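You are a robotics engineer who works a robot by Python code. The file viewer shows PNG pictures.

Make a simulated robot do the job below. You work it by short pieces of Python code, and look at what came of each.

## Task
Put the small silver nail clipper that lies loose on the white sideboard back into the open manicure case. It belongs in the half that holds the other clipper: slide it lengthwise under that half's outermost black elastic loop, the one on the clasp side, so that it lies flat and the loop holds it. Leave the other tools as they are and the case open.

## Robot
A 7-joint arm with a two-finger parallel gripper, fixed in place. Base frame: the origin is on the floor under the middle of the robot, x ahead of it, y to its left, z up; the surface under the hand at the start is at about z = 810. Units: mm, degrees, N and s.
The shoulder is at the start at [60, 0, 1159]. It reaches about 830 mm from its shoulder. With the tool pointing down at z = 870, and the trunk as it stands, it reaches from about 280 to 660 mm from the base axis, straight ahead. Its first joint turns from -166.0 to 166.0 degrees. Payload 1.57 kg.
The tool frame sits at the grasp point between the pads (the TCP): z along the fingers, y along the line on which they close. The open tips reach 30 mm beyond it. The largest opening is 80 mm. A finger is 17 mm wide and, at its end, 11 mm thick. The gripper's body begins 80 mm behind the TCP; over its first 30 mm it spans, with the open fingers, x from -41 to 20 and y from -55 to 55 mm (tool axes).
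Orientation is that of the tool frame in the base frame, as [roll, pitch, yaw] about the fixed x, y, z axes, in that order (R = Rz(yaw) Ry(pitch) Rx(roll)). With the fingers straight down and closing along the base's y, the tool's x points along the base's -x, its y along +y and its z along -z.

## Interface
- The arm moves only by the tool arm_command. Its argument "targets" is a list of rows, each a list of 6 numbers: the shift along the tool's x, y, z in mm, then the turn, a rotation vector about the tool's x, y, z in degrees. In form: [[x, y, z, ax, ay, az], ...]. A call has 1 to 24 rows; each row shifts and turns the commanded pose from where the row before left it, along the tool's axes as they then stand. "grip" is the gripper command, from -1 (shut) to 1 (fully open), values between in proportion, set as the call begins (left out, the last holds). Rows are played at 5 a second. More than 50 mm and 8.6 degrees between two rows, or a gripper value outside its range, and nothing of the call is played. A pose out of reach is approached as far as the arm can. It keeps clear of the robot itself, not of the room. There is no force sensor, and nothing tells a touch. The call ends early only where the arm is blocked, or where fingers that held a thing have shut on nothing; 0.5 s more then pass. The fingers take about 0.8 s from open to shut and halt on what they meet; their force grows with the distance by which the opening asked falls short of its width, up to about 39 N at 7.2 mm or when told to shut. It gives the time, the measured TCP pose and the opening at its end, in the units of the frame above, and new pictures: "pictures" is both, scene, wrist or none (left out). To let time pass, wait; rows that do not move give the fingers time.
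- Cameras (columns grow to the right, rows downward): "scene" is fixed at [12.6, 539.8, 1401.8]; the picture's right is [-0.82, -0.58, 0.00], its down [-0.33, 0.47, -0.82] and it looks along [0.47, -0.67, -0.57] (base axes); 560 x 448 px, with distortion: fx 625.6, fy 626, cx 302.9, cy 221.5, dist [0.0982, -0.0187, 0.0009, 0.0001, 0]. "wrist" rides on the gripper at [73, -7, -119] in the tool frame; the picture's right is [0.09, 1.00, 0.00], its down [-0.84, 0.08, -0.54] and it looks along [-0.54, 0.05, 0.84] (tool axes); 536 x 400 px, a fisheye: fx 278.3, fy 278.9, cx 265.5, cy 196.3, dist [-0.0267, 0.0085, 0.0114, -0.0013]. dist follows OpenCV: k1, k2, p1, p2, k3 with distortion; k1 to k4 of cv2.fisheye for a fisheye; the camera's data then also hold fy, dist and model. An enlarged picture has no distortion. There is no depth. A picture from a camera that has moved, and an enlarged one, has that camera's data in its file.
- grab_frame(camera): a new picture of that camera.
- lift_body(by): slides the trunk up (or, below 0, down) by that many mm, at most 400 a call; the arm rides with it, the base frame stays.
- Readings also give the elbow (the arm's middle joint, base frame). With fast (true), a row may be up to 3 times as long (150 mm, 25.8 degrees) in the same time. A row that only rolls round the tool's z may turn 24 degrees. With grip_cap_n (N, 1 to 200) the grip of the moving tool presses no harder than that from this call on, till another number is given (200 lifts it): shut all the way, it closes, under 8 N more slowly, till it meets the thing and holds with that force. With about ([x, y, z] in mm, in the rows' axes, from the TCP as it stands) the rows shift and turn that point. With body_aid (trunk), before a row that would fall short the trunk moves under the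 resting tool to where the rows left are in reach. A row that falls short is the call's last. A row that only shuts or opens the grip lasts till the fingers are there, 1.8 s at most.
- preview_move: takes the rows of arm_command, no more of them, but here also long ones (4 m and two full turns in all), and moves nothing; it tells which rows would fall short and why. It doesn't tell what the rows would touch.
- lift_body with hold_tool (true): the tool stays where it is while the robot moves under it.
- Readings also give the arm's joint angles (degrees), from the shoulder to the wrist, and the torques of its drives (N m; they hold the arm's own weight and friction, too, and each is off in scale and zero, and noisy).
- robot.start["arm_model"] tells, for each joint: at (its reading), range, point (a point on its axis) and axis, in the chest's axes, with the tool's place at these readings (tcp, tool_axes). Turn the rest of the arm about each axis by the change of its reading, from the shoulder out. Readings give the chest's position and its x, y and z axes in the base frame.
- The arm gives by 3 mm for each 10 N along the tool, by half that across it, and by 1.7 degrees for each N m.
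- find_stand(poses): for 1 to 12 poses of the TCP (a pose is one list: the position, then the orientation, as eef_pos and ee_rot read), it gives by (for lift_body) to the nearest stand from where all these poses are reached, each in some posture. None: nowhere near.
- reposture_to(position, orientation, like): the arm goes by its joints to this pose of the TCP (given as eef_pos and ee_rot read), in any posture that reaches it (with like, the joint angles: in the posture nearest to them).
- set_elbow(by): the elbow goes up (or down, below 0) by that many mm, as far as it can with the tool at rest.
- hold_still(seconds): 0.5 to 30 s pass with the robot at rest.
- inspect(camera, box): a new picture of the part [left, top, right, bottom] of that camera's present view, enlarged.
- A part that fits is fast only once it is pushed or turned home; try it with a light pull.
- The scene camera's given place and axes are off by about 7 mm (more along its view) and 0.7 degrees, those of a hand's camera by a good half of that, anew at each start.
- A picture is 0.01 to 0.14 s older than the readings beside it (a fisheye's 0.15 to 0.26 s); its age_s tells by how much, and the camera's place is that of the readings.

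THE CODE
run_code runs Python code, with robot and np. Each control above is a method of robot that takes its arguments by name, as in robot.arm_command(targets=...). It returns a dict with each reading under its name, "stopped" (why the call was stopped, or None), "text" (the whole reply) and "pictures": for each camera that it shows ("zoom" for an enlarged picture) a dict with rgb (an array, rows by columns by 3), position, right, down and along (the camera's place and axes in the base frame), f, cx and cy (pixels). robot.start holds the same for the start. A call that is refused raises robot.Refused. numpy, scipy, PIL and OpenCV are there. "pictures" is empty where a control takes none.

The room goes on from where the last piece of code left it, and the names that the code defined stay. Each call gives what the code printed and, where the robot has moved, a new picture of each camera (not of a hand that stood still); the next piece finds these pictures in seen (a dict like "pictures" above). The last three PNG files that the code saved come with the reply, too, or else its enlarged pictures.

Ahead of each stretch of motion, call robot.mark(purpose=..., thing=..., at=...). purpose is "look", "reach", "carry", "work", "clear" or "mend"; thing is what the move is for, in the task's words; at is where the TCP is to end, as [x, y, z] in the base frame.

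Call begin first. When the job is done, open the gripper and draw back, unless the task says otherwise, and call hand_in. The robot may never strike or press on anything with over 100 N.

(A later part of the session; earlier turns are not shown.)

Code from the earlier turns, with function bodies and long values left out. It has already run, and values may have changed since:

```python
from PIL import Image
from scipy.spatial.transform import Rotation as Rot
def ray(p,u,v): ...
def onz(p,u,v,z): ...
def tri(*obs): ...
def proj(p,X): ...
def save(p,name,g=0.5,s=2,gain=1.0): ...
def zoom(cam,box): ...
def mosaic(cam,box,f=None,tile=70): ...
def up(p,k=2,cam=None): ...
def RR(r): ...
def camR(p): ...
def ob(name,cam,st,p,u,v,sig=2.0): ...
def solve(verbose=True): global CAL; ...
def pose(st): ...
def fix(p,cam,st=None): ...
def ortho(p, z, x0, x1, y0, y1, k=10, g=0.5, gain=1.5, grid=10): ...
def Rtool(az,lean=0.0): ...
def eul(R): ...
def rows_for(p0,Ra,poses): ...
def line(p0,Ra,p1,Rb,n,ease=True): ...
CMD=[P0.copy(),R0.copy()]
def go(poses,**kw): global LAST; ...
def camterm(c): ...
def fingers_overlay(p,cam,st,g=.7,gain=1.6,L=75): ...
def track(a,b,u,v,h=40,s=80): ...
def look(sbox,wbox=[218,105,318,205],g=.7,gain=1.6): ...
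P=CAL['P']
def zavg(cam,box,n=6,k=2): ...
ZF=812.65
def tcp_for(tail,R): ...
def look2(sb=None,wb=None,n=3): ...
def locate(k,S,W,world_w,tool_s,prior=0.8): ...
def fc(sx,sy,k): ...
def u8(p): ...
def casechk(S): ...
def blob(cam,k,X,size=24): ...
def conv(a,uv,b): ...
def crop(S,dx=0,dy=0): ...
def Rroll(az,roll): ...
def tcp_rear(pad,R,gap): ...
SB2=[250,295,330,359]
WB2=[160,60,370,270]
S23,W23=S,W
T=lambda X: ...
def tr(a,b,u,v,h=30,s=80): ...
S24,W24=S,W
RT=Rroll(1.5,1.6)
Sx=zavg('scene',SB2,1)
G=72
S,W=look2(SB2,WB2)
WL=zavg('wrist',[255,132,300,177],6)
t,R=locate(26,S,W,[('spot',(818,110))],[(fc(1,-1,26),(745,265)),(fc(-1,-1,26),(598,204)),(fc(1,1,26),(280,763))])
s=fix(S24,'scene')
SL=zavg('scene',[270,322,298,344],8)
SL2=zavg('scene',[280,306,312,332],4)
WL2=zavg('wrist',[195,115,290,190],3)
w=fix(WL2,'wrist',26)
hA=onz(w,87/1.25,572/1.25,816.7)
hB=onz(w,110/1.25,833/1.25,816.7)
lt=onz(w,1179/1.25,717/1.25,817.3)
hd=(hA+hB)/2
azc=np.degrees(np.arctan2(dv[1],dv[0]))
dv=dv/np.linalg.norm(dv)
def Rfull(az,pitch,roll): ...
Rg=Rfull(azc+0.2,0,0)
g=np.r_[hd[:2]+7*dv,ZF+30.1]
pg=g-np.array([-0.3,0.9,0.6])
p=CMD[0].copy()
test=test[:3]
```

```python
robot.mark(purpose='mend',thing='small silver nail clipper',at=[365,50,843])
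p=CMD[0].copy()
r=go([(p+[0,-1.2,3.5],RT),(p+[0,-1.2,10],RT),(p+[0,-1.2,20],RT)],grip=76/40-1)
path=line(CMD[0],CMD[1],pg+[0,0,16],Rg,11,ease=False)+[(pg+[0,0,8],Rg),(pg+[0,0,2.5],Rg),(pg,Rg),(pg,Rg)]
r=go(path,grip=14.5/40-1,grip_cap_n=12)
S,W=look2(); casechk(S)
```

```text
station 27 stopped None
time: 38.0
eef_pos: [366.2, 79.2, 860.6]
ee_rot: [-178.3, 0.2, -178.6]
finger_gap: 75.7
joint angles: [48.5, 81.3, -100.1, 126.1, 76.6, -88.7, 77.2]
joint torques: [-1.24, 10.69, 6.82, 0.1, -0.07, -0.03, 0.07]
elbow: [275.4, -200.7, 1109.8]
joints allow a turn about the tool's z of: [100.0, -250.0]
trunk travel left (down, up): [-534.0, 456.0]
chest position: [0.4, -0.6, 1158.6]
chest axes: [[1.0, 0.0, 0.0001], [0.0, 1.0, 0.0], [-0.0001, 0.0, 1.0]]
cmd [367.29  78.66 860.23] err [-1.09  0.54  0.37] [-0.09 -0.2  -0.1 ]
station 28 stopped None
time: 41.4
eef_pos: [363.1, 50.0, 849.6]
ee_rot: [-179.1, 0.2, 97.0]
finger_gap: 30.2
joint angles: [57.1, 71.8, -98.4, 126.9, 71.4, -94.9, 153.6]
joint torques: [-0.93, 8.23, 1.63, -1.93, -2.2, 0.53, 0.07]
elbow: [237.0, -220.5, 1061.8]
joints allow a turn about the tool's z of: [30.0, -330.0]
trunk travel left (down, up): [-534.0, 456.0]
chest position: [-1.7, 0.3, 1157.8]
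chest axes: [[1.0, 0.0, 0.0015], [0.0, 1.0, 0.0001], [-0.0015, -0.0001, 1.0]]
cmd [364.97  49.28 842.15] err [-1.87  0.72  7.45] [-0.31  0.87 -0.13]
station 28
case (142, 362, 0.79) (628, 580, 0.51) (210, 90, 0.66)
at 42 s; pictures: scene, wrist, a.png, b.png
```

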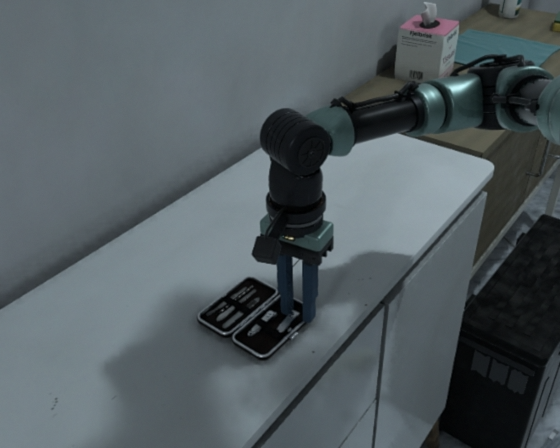

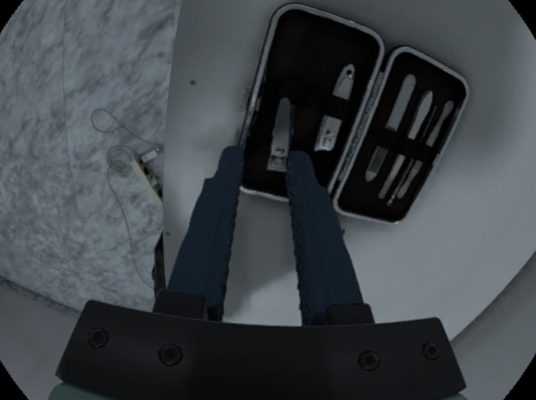

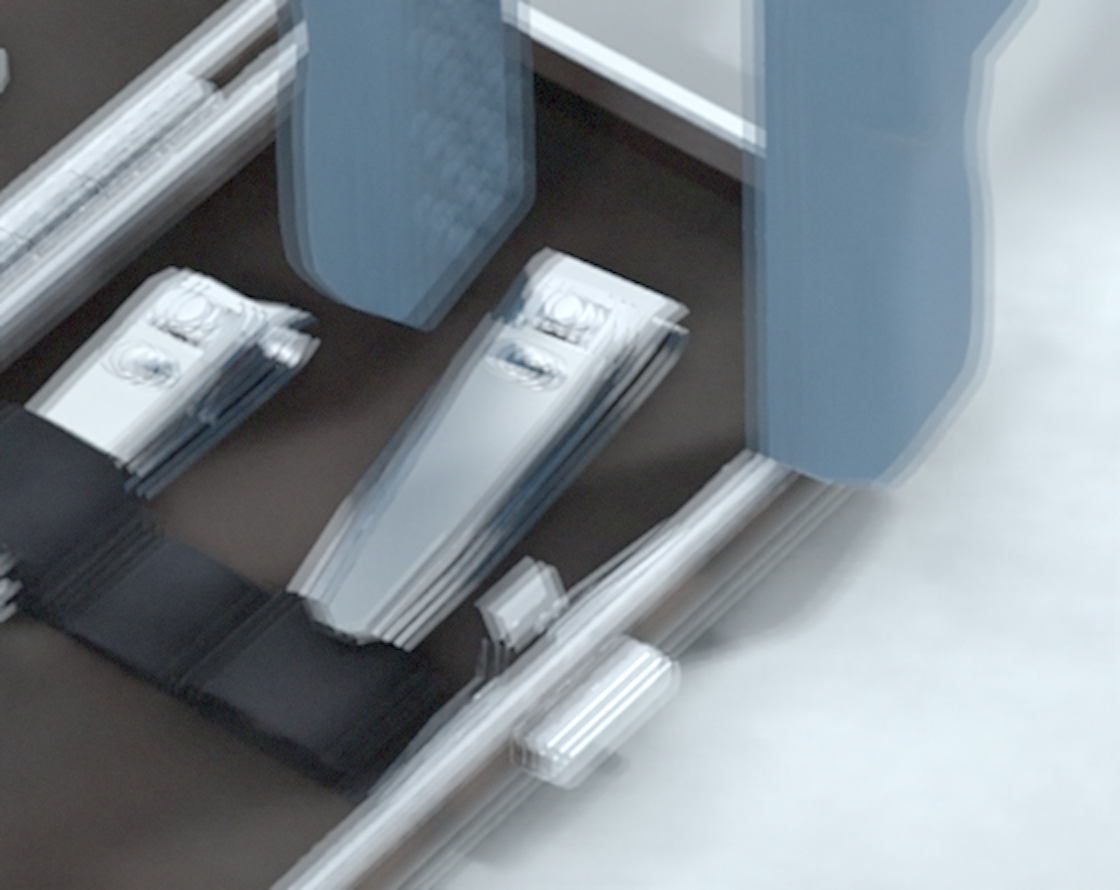

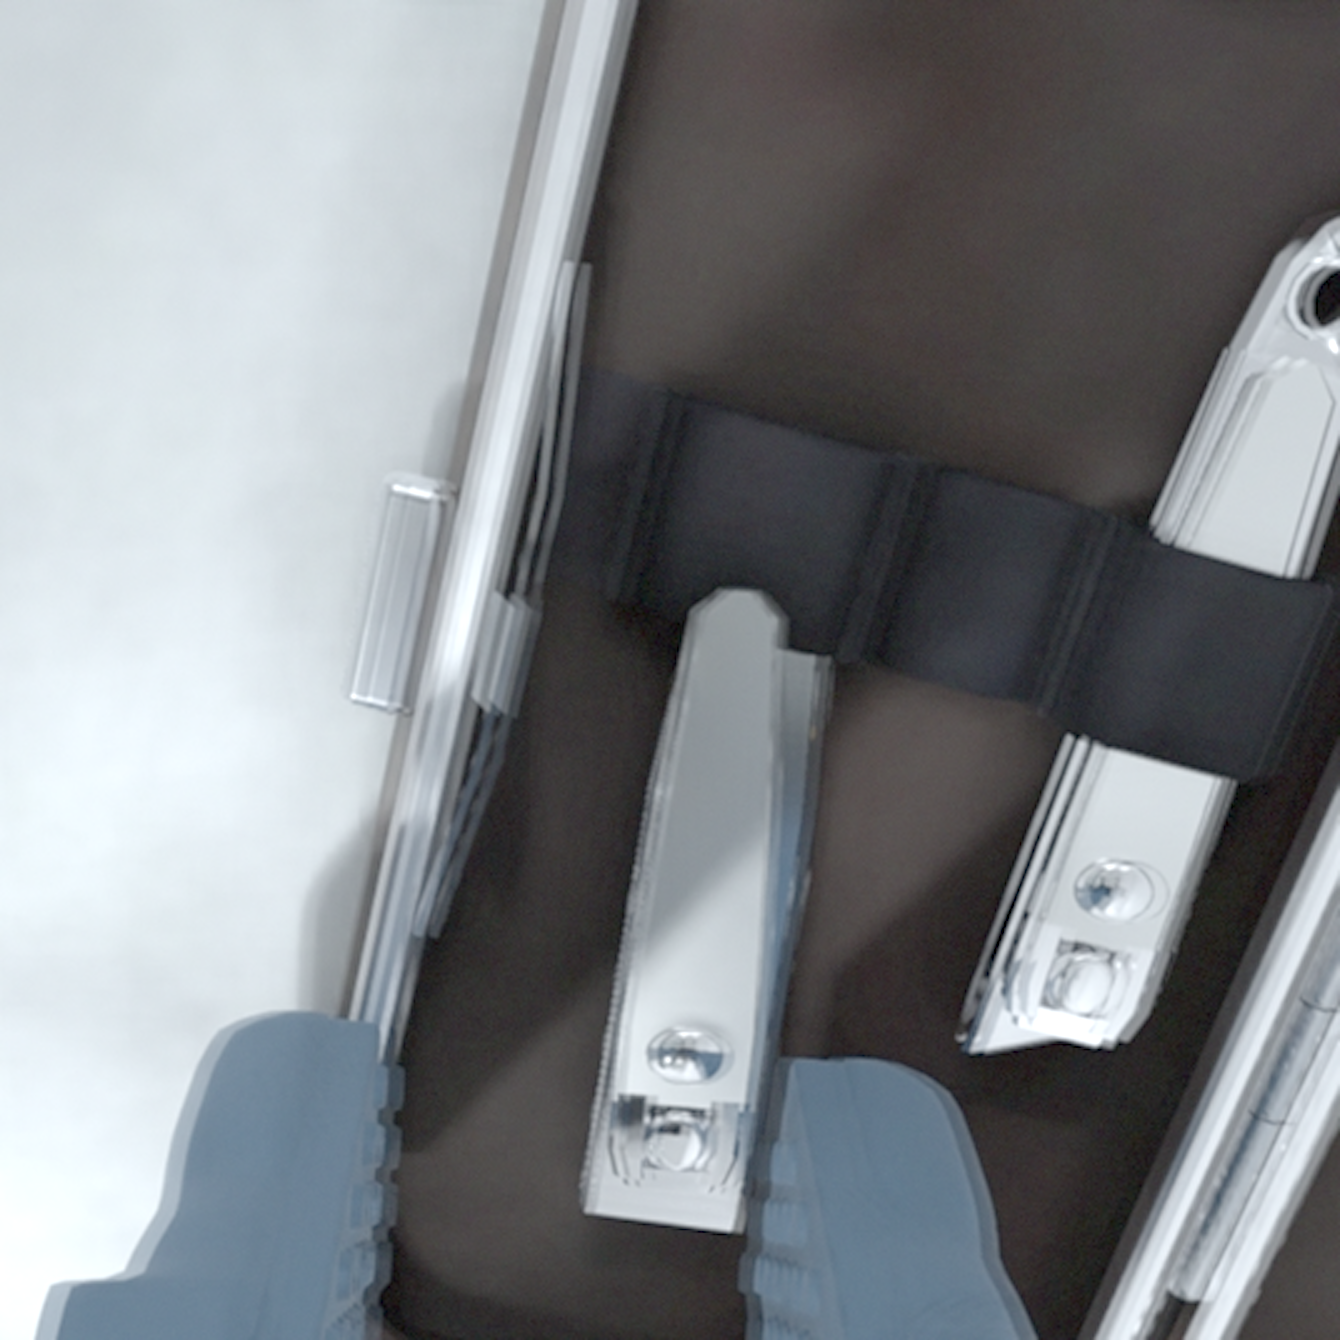

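```python
r=go([(pg+[0,0,9],Rg),(pg+[0,0,13],Rg),(pg+[0,0,13],Rg),(pg+[0,0,13],Rg)],grip=14.5/40-1)
SB=[254,296,326,354]; WB=[205,45,365,205]
S,W=look2()
```

```text
station 29 stopped None
time: 43.2
eef_pos: [364.6, 50.8, 855.7]
ee_rot: [-179.7, 0.1, 97.0]
finger_gap: 15.8
joint angles: [57.0, 72.1, -97.3, 127.5, 71.5, -95.4, 153.8]
joint torques: [-0.67, 9.81, 6.23, 0.66, -0.17, 0.1, 0.05]
elbow: [240.7, -223.4, 1061.3]
joints allow a turn about the tool's z of: [20.0, -330.0]
trunk travel left (down, up): [-534.0, 456.0]
chest position: [-0.3, -0.2, 1158.8]
chest axes: [[1.0, 0.0, -0.0001], [0.0, 1.0, 0.0], [0.0001, 0.0, 1.0]]
cmd [364.97  49.28 855.15] err [-0.37  1.52  0.55] [-0.14  0.29 -0.13]
station 29
at 43 s; pictures: scene, wrist, a.png, b.png
```

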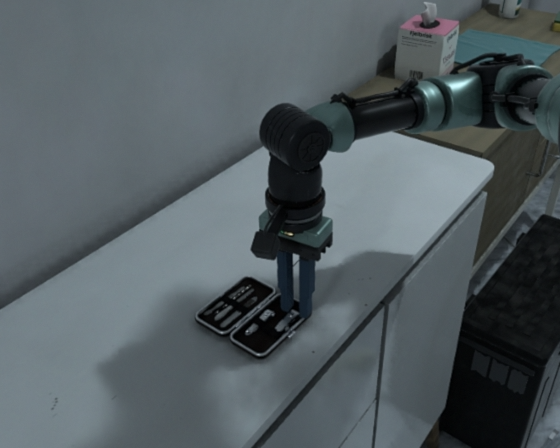

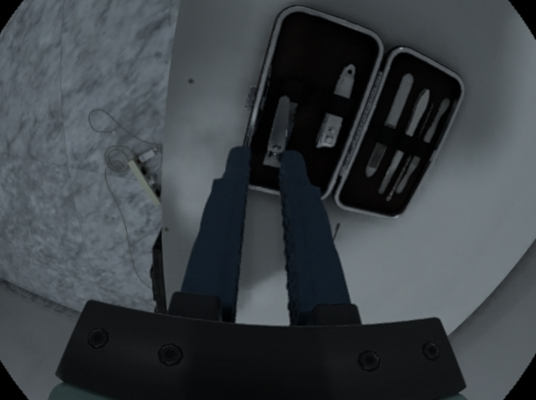

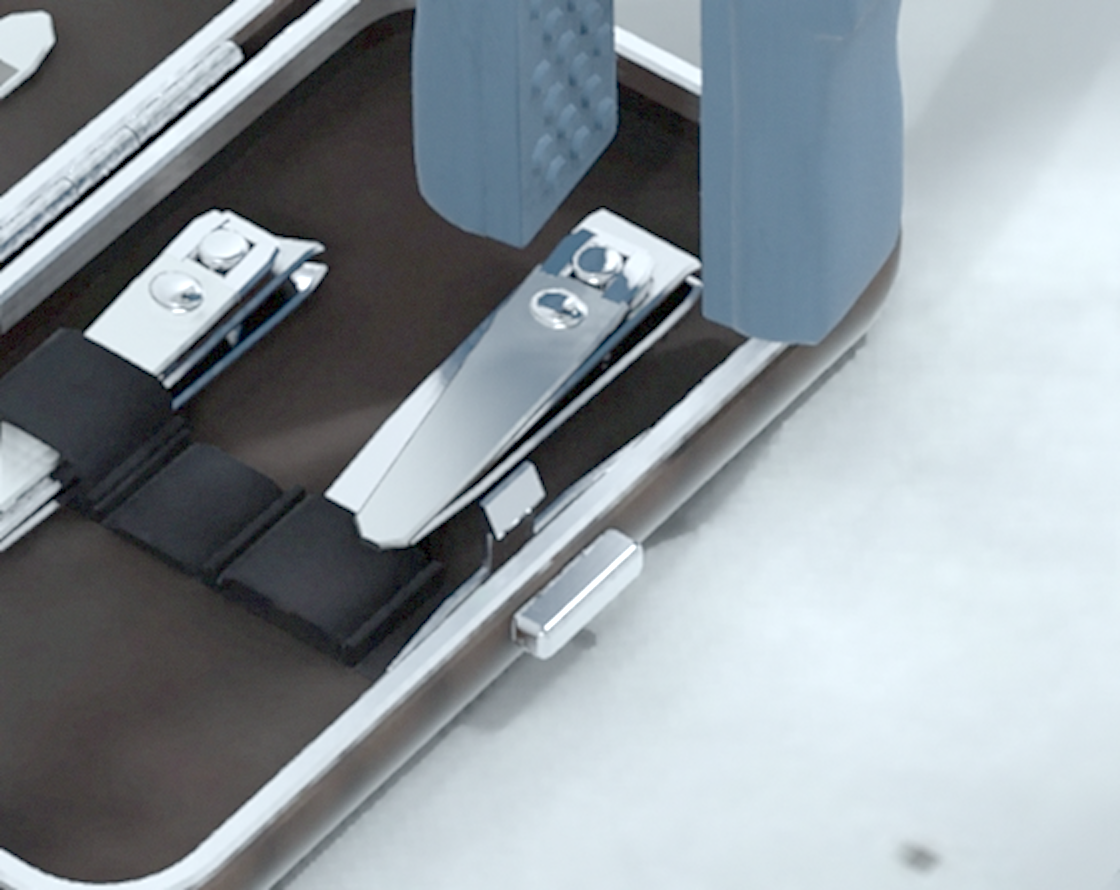

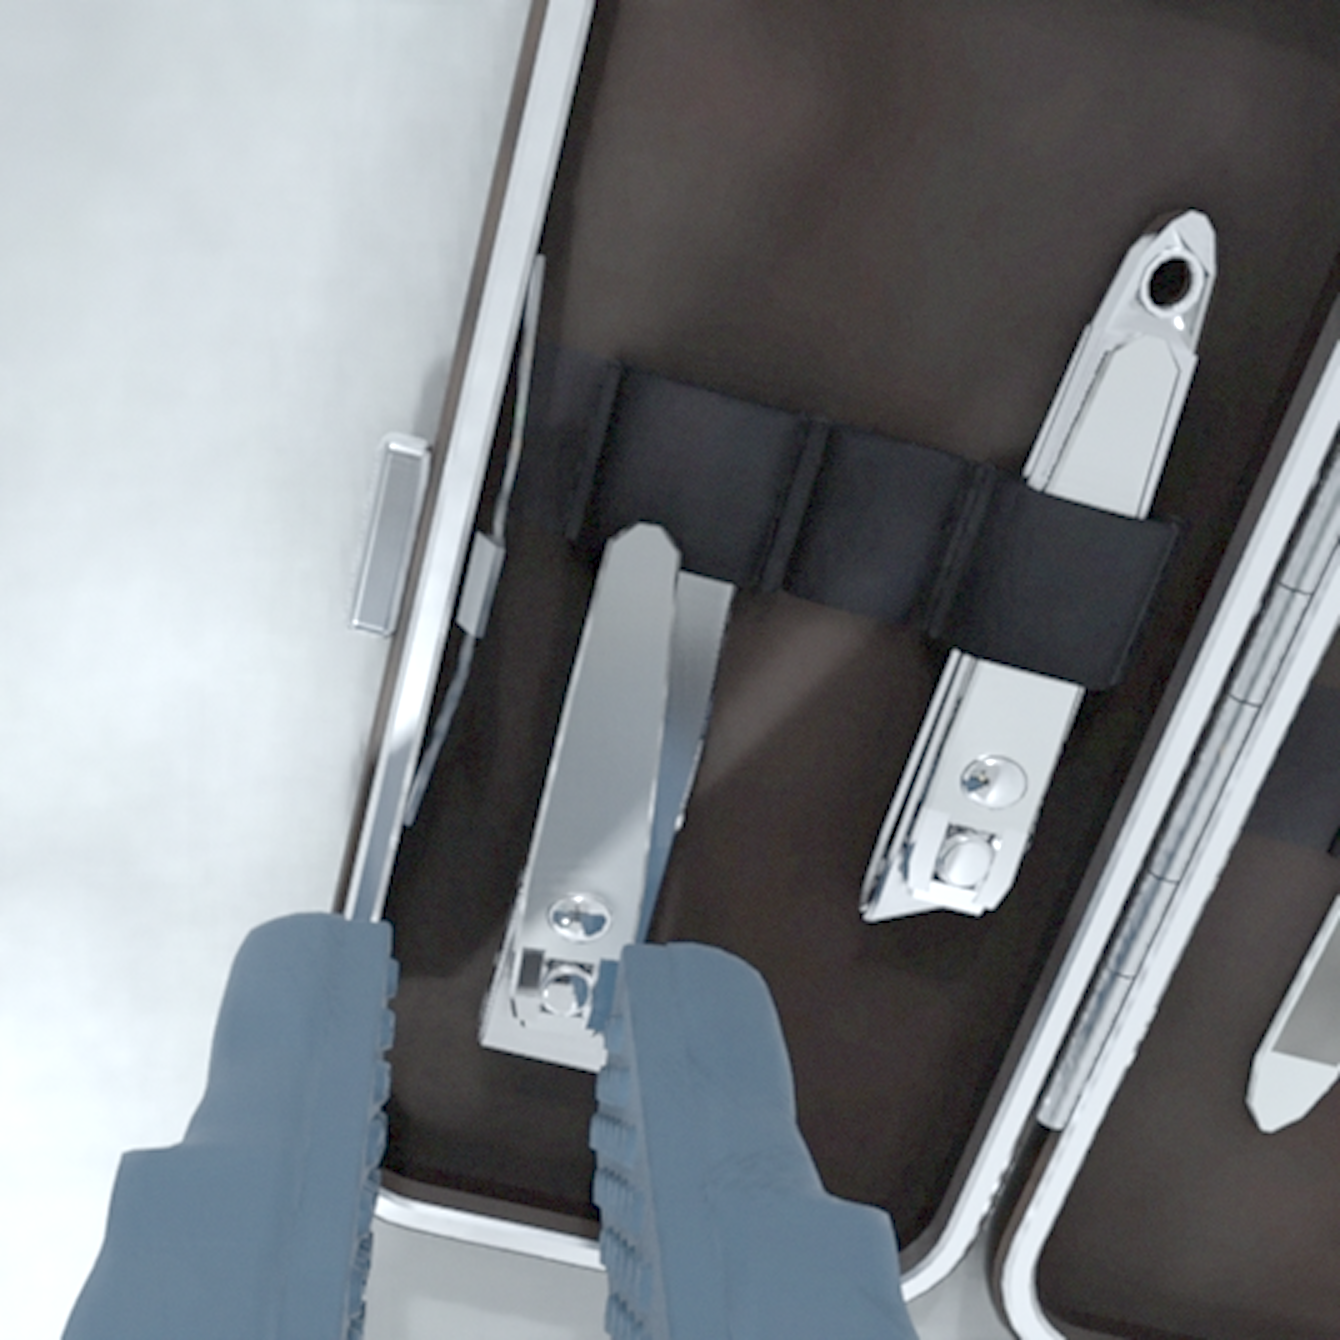

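```python
S29,W29=S,W
g=robot.grab_frame(camera='wrist'); print(g['text'])
z,uv=blob('wrist',29,P['spot'])
t,R=locate(29,S,W,[('spot',conv(z,uv,W))],[(fc(1,-1,29),(703,317)),(fc(1,1,29),(523,249)),(fc(-1,1,29),(619,134))])
w=fix(W,'wrist',29); s=fix(S,'scene'); print(t,t-CMD[0])
print('dim',tri((s,558,308),(w,579,916)),'pin',tri((s,597,262),(w,565,995)),'bdim',tri((s,176,291),(w,993,781)),'lever tip',tri((s,372,543),(w,650,524)))
print('head',onz(w,481,1045,816.9),onz(w,597,1070,816.9),onz(s,701,263,816.9),onz(s,604,208,816.9))
Image.fromarray(ortho(w,816.5,340,410,20,112,k=14,grid=5,gain=2)).save('a.png')
SM=mosaic('scene',[185,248,335,368],2.5); save(SM,'b.png',.5,1,1.4)
```

```text
taken
res [ 0.67 -0.5   0.99  0.51 -0.24  0.35 -1.3  -0.74  0.4   0.22 -0.56  0.09
 -0.1  -0.52]
[364.92  50.98 855.25] [-0.05  1.7   0.1 ]
dim (array([369.51,  59.07, 819.41]), [0.1, 0.1]) pin (array([370.06,  52.43, 819.37]), [0.26, 0.26]) bdim (array([397.31,  76.04, 819.22]), [0.11, 0.11]) lever tip (array([367.87,  87.72, 815.99]), [0.04, 0.04])
head [364.51  45.24 816.9 ] [374.37  45.05 816.9 ] [364.38  45.54 816.9 ] [375.16  44.83 816.9 ]
at 43 s; pictures: a.png, b.png
```

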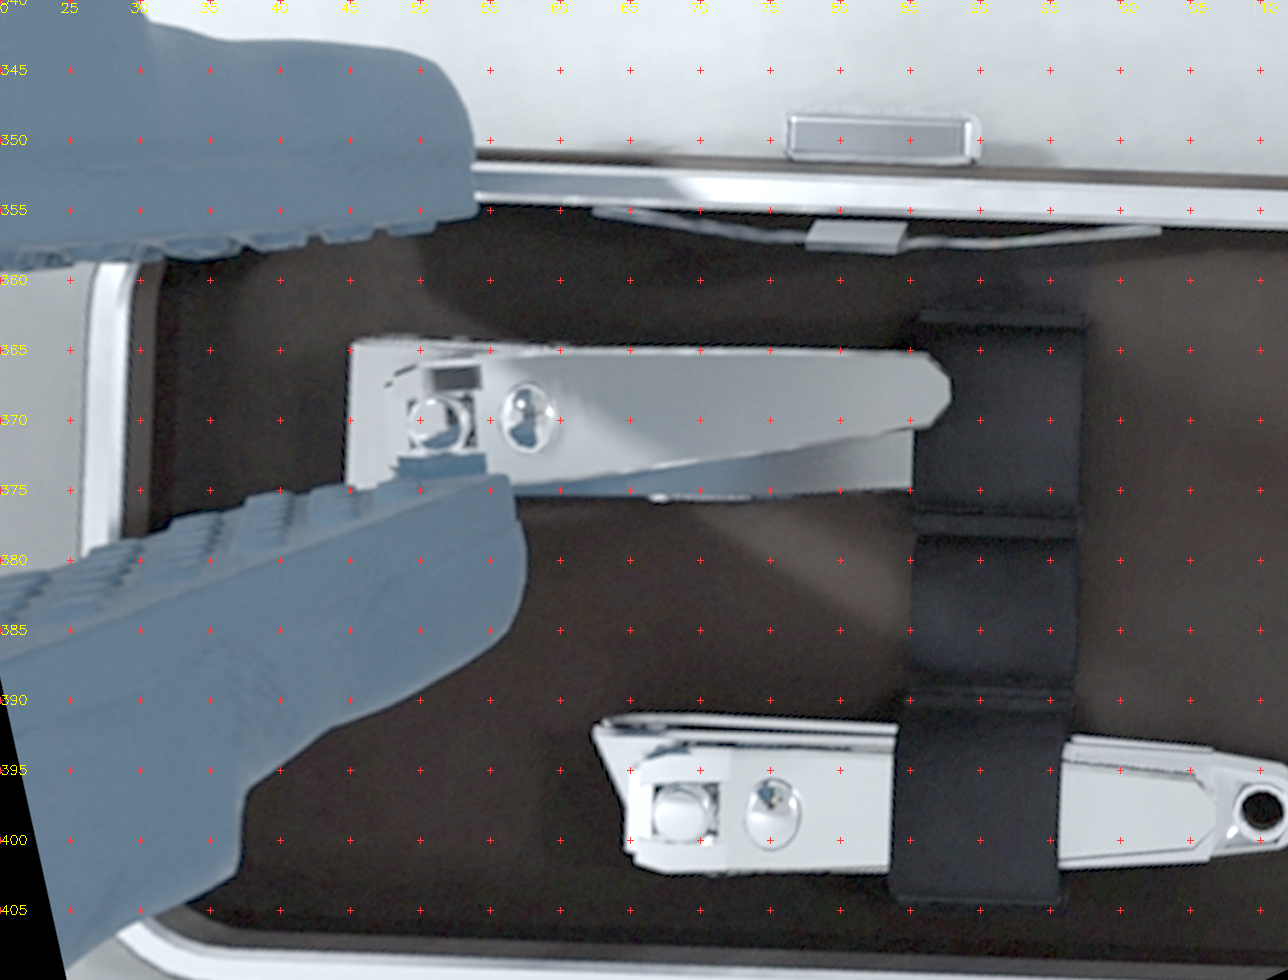

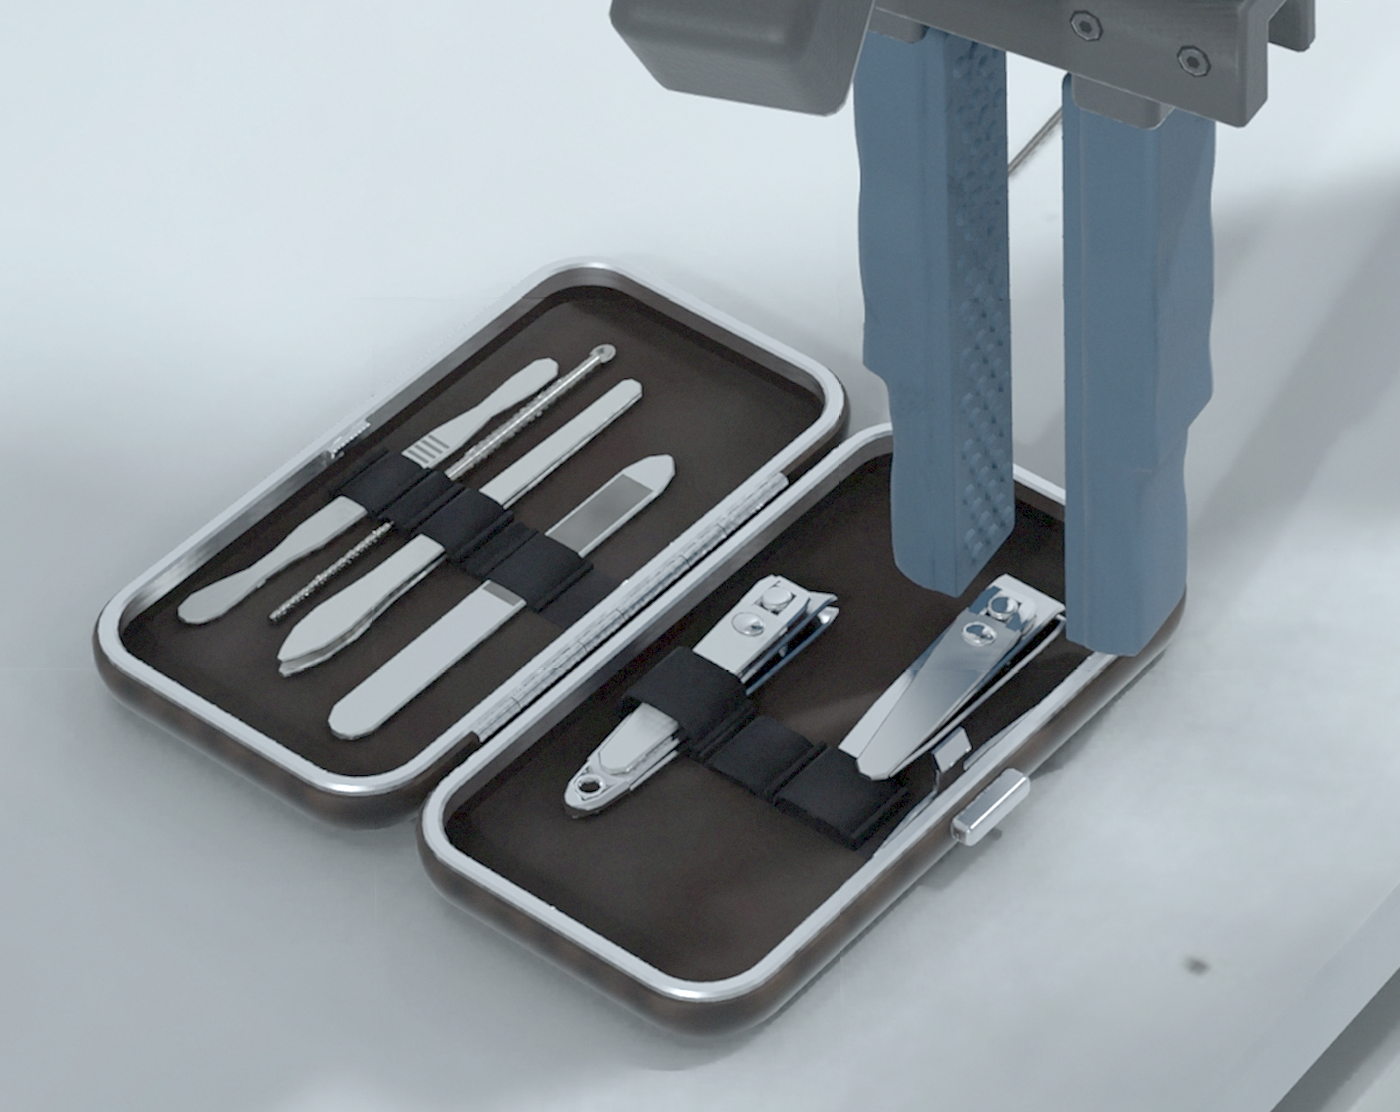

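```python
robot.mark(purpose='mend',thing='small silver nail clipper',at=[362,45,849])
OFF=np.array([-0.1,1.4,0.6])
c0=np.array([357.1,46.5,849.0]); piv=np.array([370.5,88,849.0])
def swing(a): return (piv+Rot.from_euler('z',a,degrees=True).apply(c0-piv)-OFF,Rfull(90+a,0,0))
path=[(c0-OFF+[3,2,6],Rfull(93,0,0)),(c0-OFF+[0,0,3.5],Rfull(90,0,0)),(c0-OFF+[0,0,1],Rfull(90,0,0)),swing(0),swing(2.5),swing(5),swing(7.5),swing(7.5)]
r=go(path)
S,W=look2(); print('case',tr(S29,S,176,291,40),'clip',tr(S29,S,558,308,25))
```

```text
station 30 stopped None
time: 44.9
eef_pos: [362.7, 44.5, 850.9]
ee_rot: [-179.8, -0.1, 97.2]
finger_gap: 15.6
joint angles: [58.8, 72.2, -98.7, 128.0, 70.9, -94.3, 152.7]
joint torques: [-0.41, 10.02, 5.57, 0.45, -0.36, 0.2, 0.05]
elbow: [231.3, -230.0, 1064.2]
joints allow a turn about the tool's z of: [30.0, -330.0]
trunk travel left (down, up): [-534.0, 456.0]
chest position: [-0.7, -0.2, 1158.8]
chest axes: [[1.0, 0.0, 0.0003], [0.0, 1.0, 0.0], [-0.0003, 0.0, 1.0]]
cmd [362.73  43.71 848.4 ] err [-0.03  0.79  2.5 ] [ 0.07  0.21 -0.3 ]
station 30
case (167, 290, 0.98) clip (547, 300, 0.38)
at 45 s; pictures: scene, wrist, a.png, b.png
```

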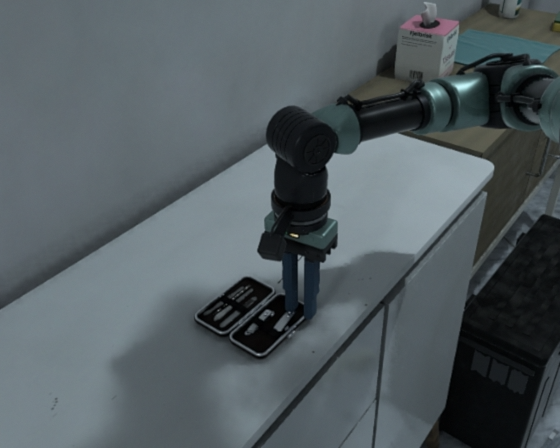

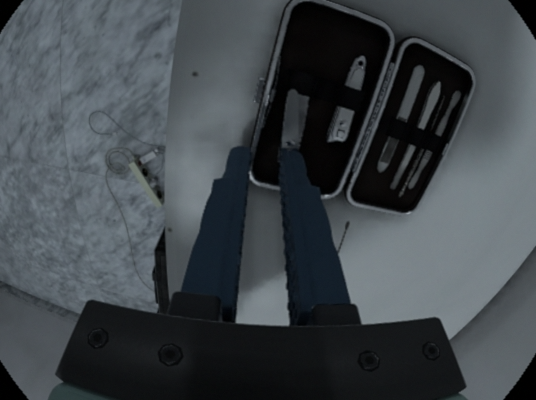

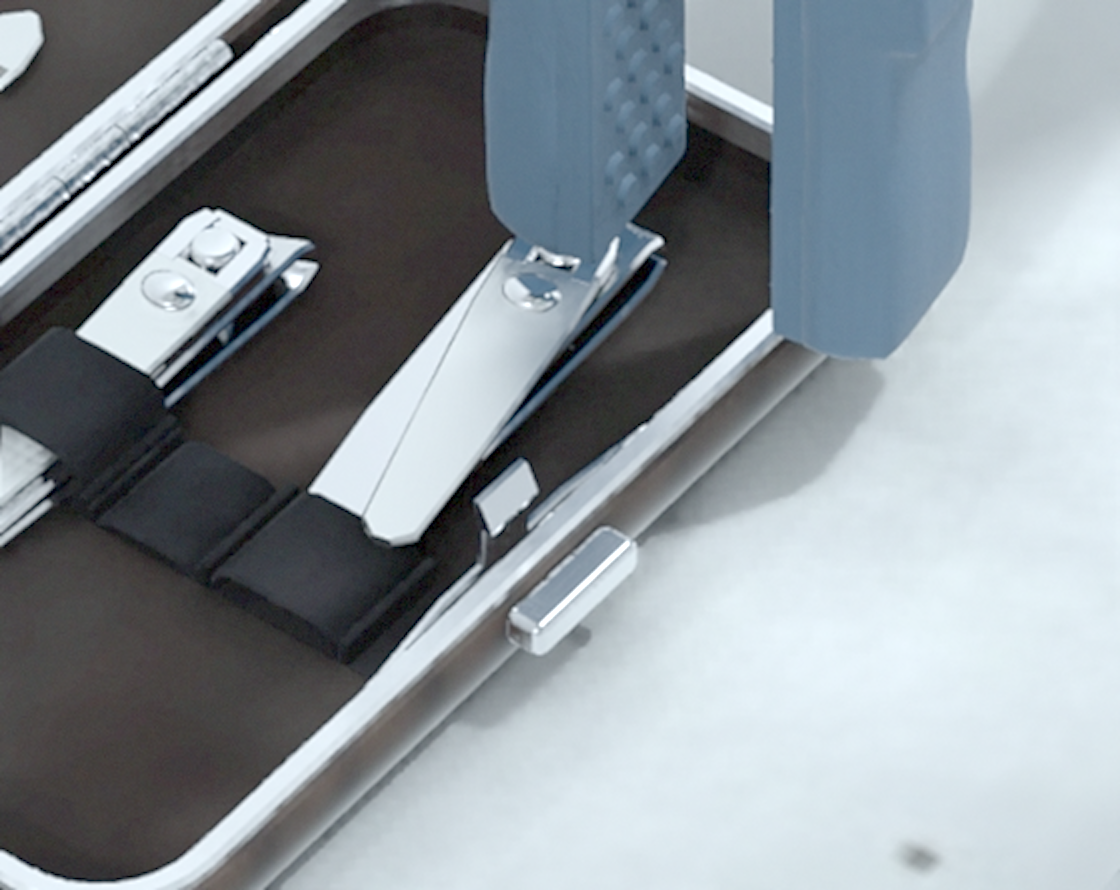

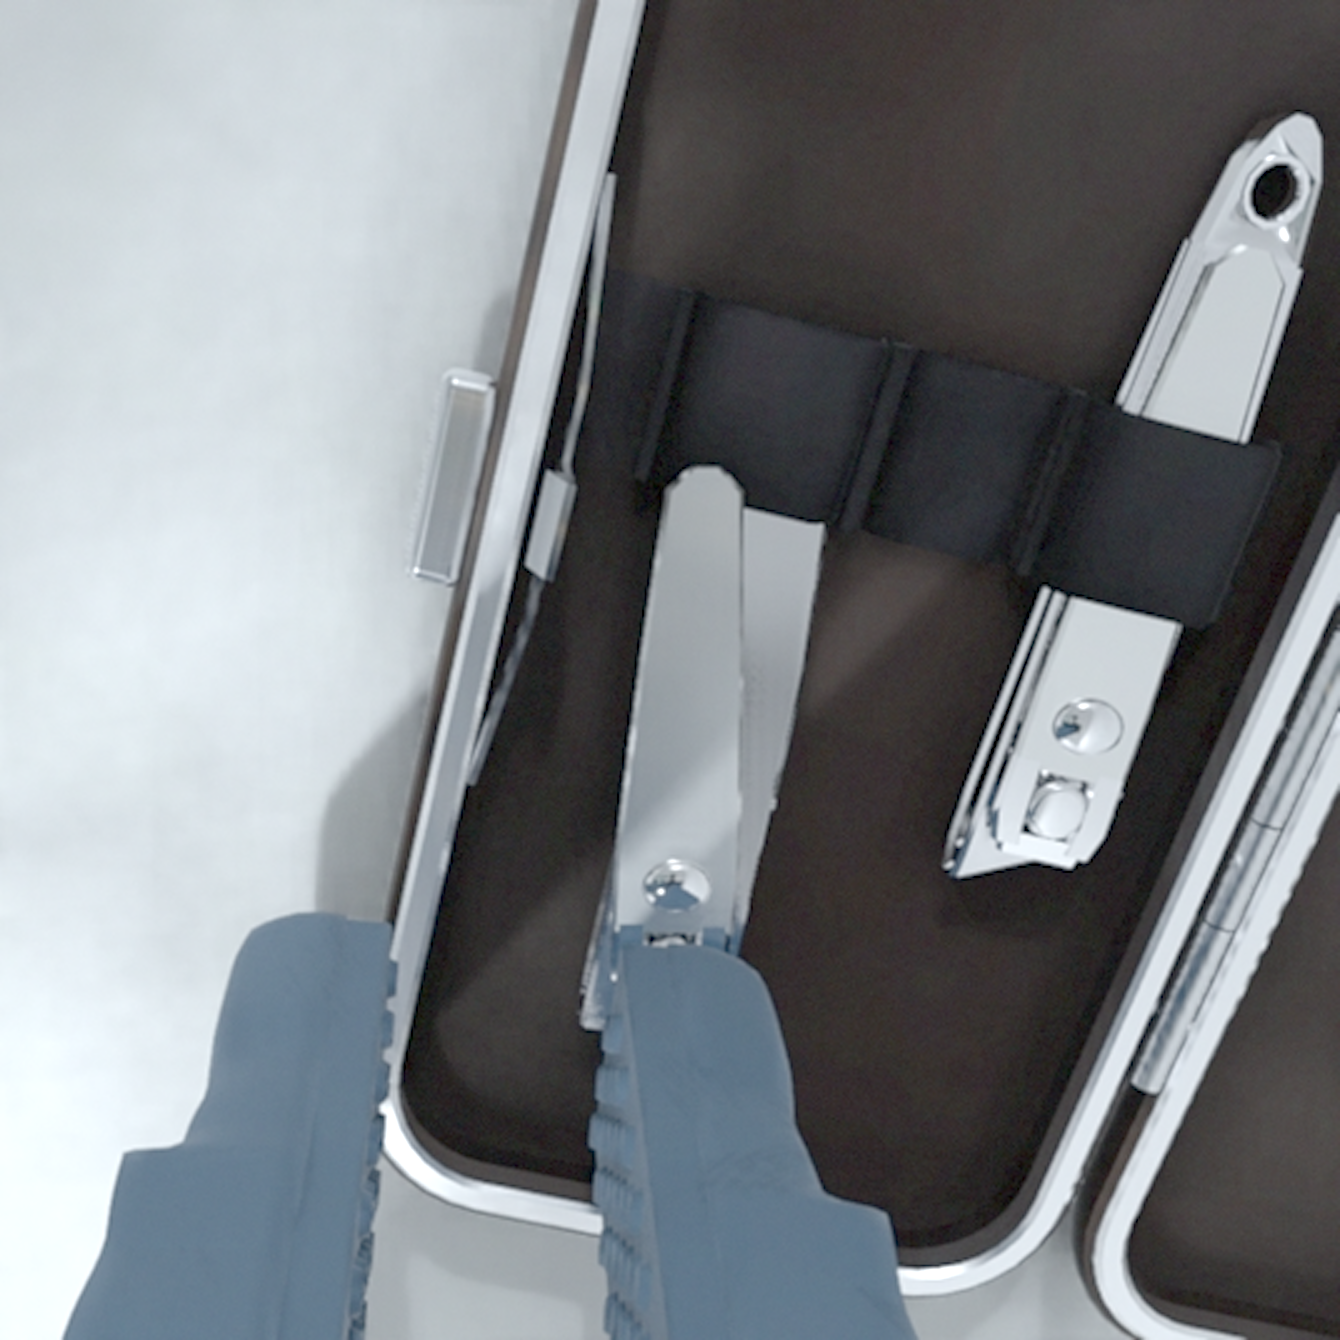

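```python
S30,W30=S,W
z,uv=blob('wrist',30,P['spot'])
t,R=locate(30,S,W,[('spot',conv(z,uv,W))],[(fc(1,-1,30),(773,332)),(fc(1,1,30),(595,265)),(fc(-1,1,30),(688,150))])
w=fix(W,'wrist',30); s=fix(S,'scene'); print(t,t-CMD[0])
print('dim',tri((s,531,291),(w,676,886)),'bdim',tri((s,167,290),(w,1088,726)),'lever tip',tri((s,380,540),(w,708,466)))
print('head',onz(w,581,1026,816.9),onz(s,665,242,816.9))
Image.fromarray(ortho(w,816.5,340,410,20,112,k=14,grid=5,gain=2)).save('a.png')
```

```text
res [ 2.5  -2.56 -0.07  0.68 -1.11  0.51 -1.61 -0.18 -1.18  0.97 -0.18  0.09
 -0.36 -1.59]
[361.75  45.28 850.76] [-0.98  1.57  2.36]
dim (array([372.19,  59.36, 820.1 ]), [0.04, 0.04]) bdim (array([397.56,  77.16, 820.09]), [0.05, 0.05]) lever tip (array([367.03,  87.68, 816.79]), [0.02, 0.02])
head [368.41  45.2  816.9 ] [368.41  45.22 816.9 ]
at 45 s; pictures: a.png
```

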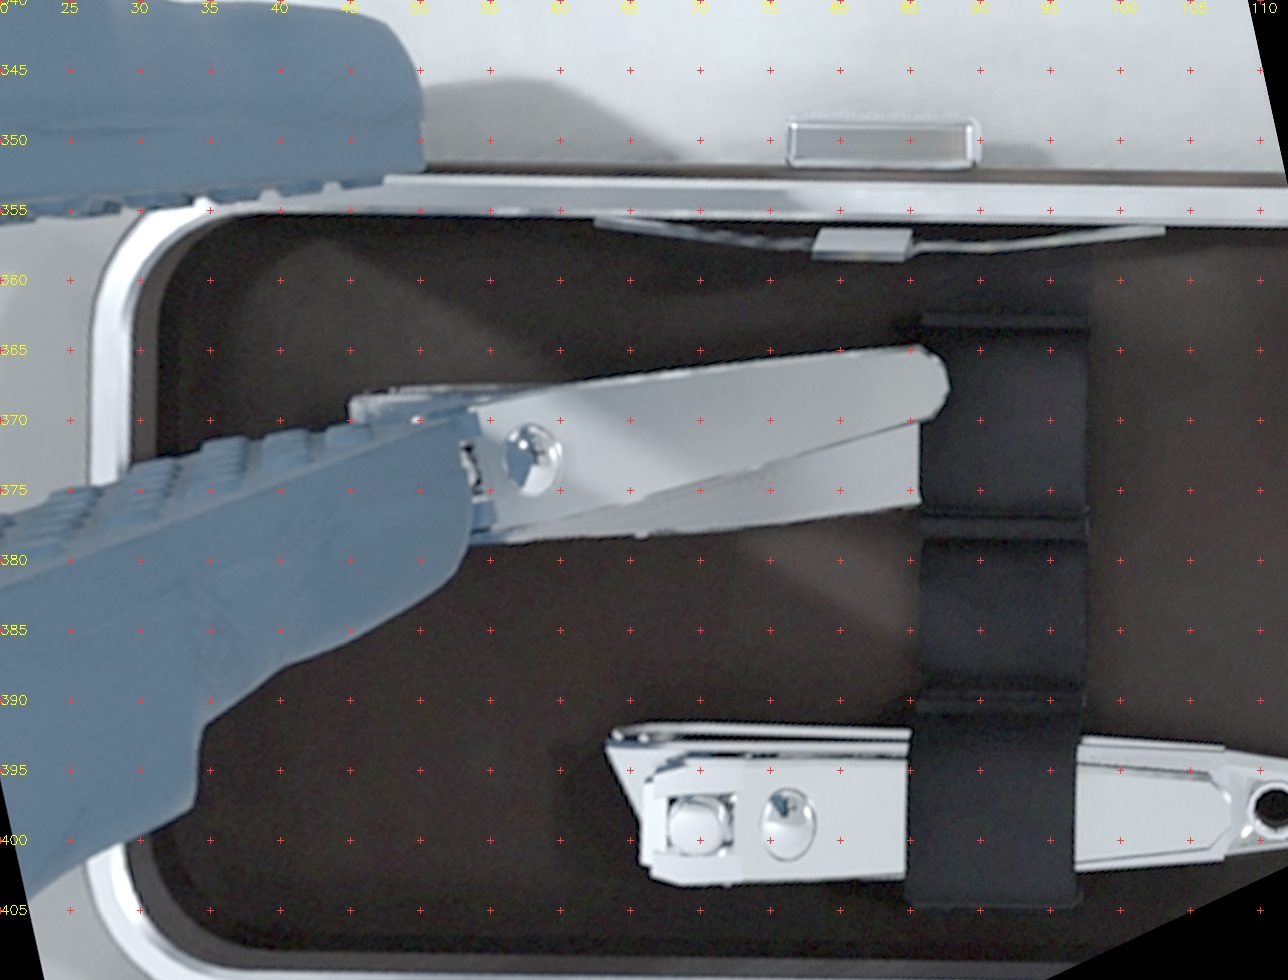

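```python
OFF=np.array([-0.5,1.1,0.6]); Rg=Rfull(92.8,0,0)
pg=np.array([375.2,50.7,ZF+30.1])-OFF
robot.mark(purpose='mend',thing='small silver nail clipper',at=[375,51,843])
p=CMD[0].copy()
r=go([(p+[0,0,5],CMD[1]),((p+pg)/2*[1,1,0]+[0,0,854],Rfull(95,0,0)),(pg+[0,0,11],Rg),(pg+[0,0,8],Rg),(pg+[0,0,5.8],Rg),(pg+[0,0,5.8],Rg)])
S,W=look2(); print('case',tr(S30,S,167,290,40),'clip',tr(S30,S,390,525,25))
```

```text
station 31 stopped None
time: 46.2
eef_pos: [376.0, 51.6, 847.6]
ee_rot: [-179.9, 0.0, 92.7]
finger_gap: 15.6
joint angles: [56.5, 71.2, -97.4, 124.9, 70.5, -94.8, 156.1]
joint torques: [-0.62, 9.74, 6.2, 0.78, -0.16, 0.15, 0.04]
elbow: [242.6, -219.0, 1060.4]
joints allow a turn about the tool's z of: [20.0, -330.0]
trunk travel left (down, up): [-534.0, 456.0]
chest position: [-0.4, -0.2, 1158.8]
chest axes: [[1.0, 0.0, 0.0], [0.0, 1.0, 0.0], [0.0, 0.0, 1.0]]
cmd [375.7   49.6  847.95] err [ 0.3   2.   -0.35] [-0.   0.1 -0.1]
station 31
case (167, 290, 0.96) clip (391, 527, 0.97)
at 46 s; pictures: scene, wrist, a.png, b.png
```

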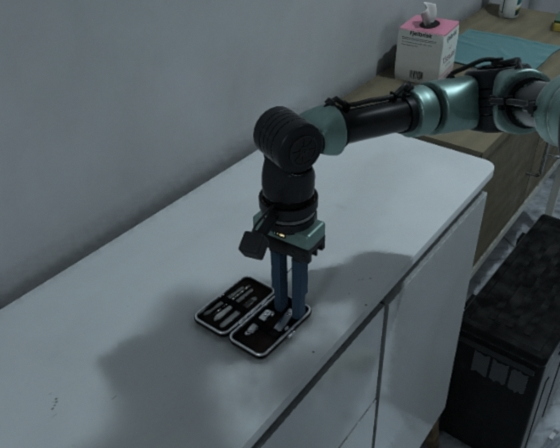

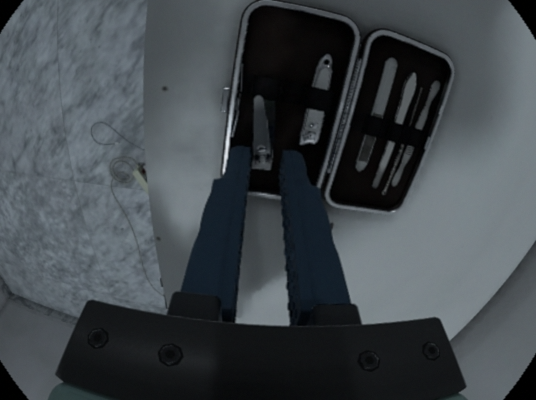

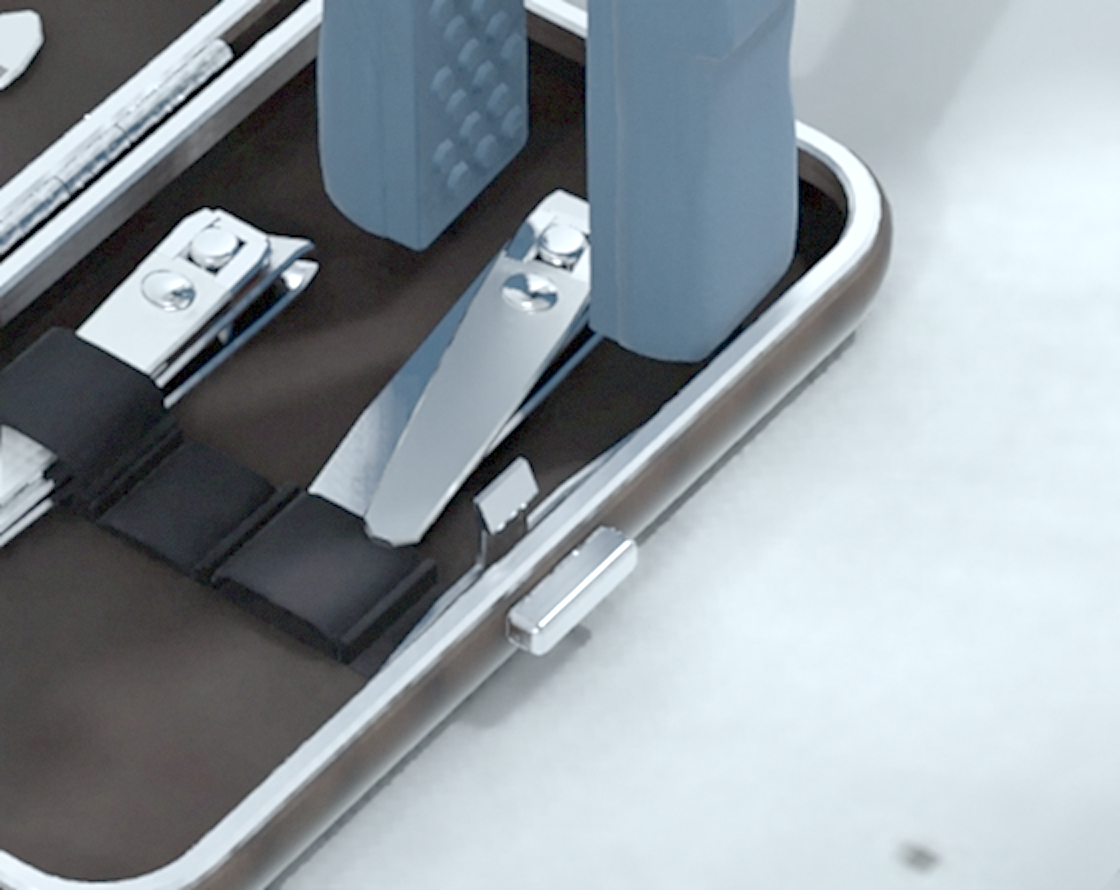

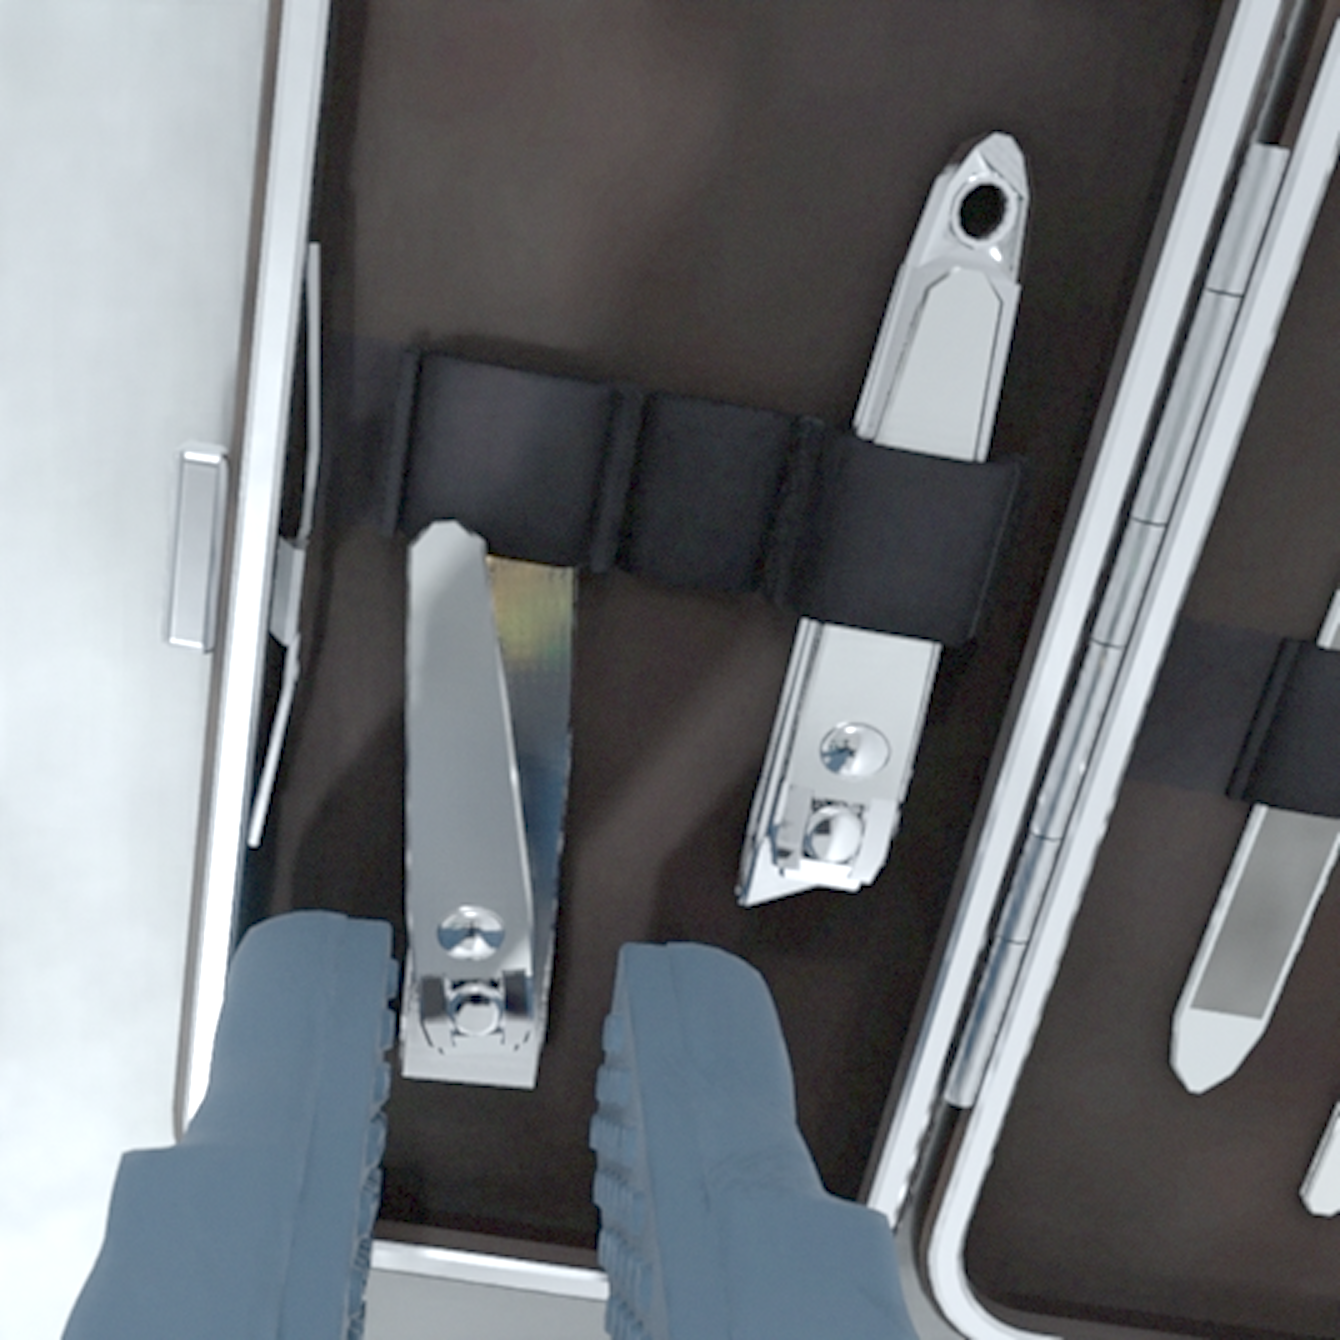

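```python
S31,W31=S,W
BD=onz(fix(S,'scene'),167,290,819.3)
t,R=locate(31,S,W,[(BD,(855,750))],[(fc(1,-1,31),(591,328)),(fc(1,1,31),(419,252)),(fc(-1,1,31),(529,142))])
print(t,t-CMD[0],BD); dz=t[2]-(ZF+30.1)
pg=CMD[0]+[-0.3,0,-dz]
r=go([(pg+[0,0,2],Rg),(pg,Rg)])
r=go([(pg,Rg)],grip=-1,grip_cap_n=10)
S,W=look2(); print('case',tr(S30,S,167,290,40))
```

```text
res [ 1.77 -0.57 -0.81  0.27  0.5   0.05 -1.42 -0.28 -0.12 -1.16  0.37 -0.03
  0.04 -0.2 ]
[375.9   50.67 847.89] [ 0.2   1.07 -0.06] [398.05  76.5  819.3 ]
station 32 stopped None
time: 46.9
eef_pos: [375.0, 50.9, 843.9]
ee_rot: [-179.9, 0.0, 92.7]
finger_gap: 15.6
joint angles: [56.6, 70.8, -98.1, 124.6, 69.9, -94.4, 155.9]
joint torques: [-1.01, 9.82, 6.7, 0.86, -0.16, 0.06, 0.03]
elbow: [239.1, -220.8, 1054.9]
joints allow a turn about the tool's z of: [20.0, -330.0]
trunk travel left (down, up): [-534.0, 456.0]
chest position: [-0.4, -0.2, 1158.8]
chest axes: [[1.0, 0.0, 0.0], [0.0, 1.0, 0.0], [0.0, 0.0, 1.0]]
cmd [375.4   49.6  842.81] err [-0.4   1.3   1.09] [-0.   0.1 -0.1]
station 33 stopped None
time: 47.7
eef_pos: [374.8, 51.0, 843.9]
ee_rot: [-179.8, 0.0, 92.7]
finger_gap: 10.5
joint angles: [56.6, 70.8, -98.1, 124.6, 69.9, -94.4, 155.9]
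joint torques: [-0.69, 10.26, 6.67, 0.74, -0.21, 0.09, 0.04]
elbow: [239.1, -220.8, 1054.9]
joints allow a turn about the tool's z of: [20.0, -330.0]
trunk travel left (down, up): [-534.0, 456.0]
chest position: [-0.4, -0.2, 1158.8]
chest axes: [[1.0, 0.0, 0.0], [0.0, 1.0, 0.0], [0.0, 0.0, 1.0]]
cmd [375.4   49.6  842.81] err [-0.6   1.4   1.09] [-0.01  0.2  -0.1 ]
station 33
case (160, 285, 0.97)
at 48 s; pictures: scene, wrist, a.png, b.png
```

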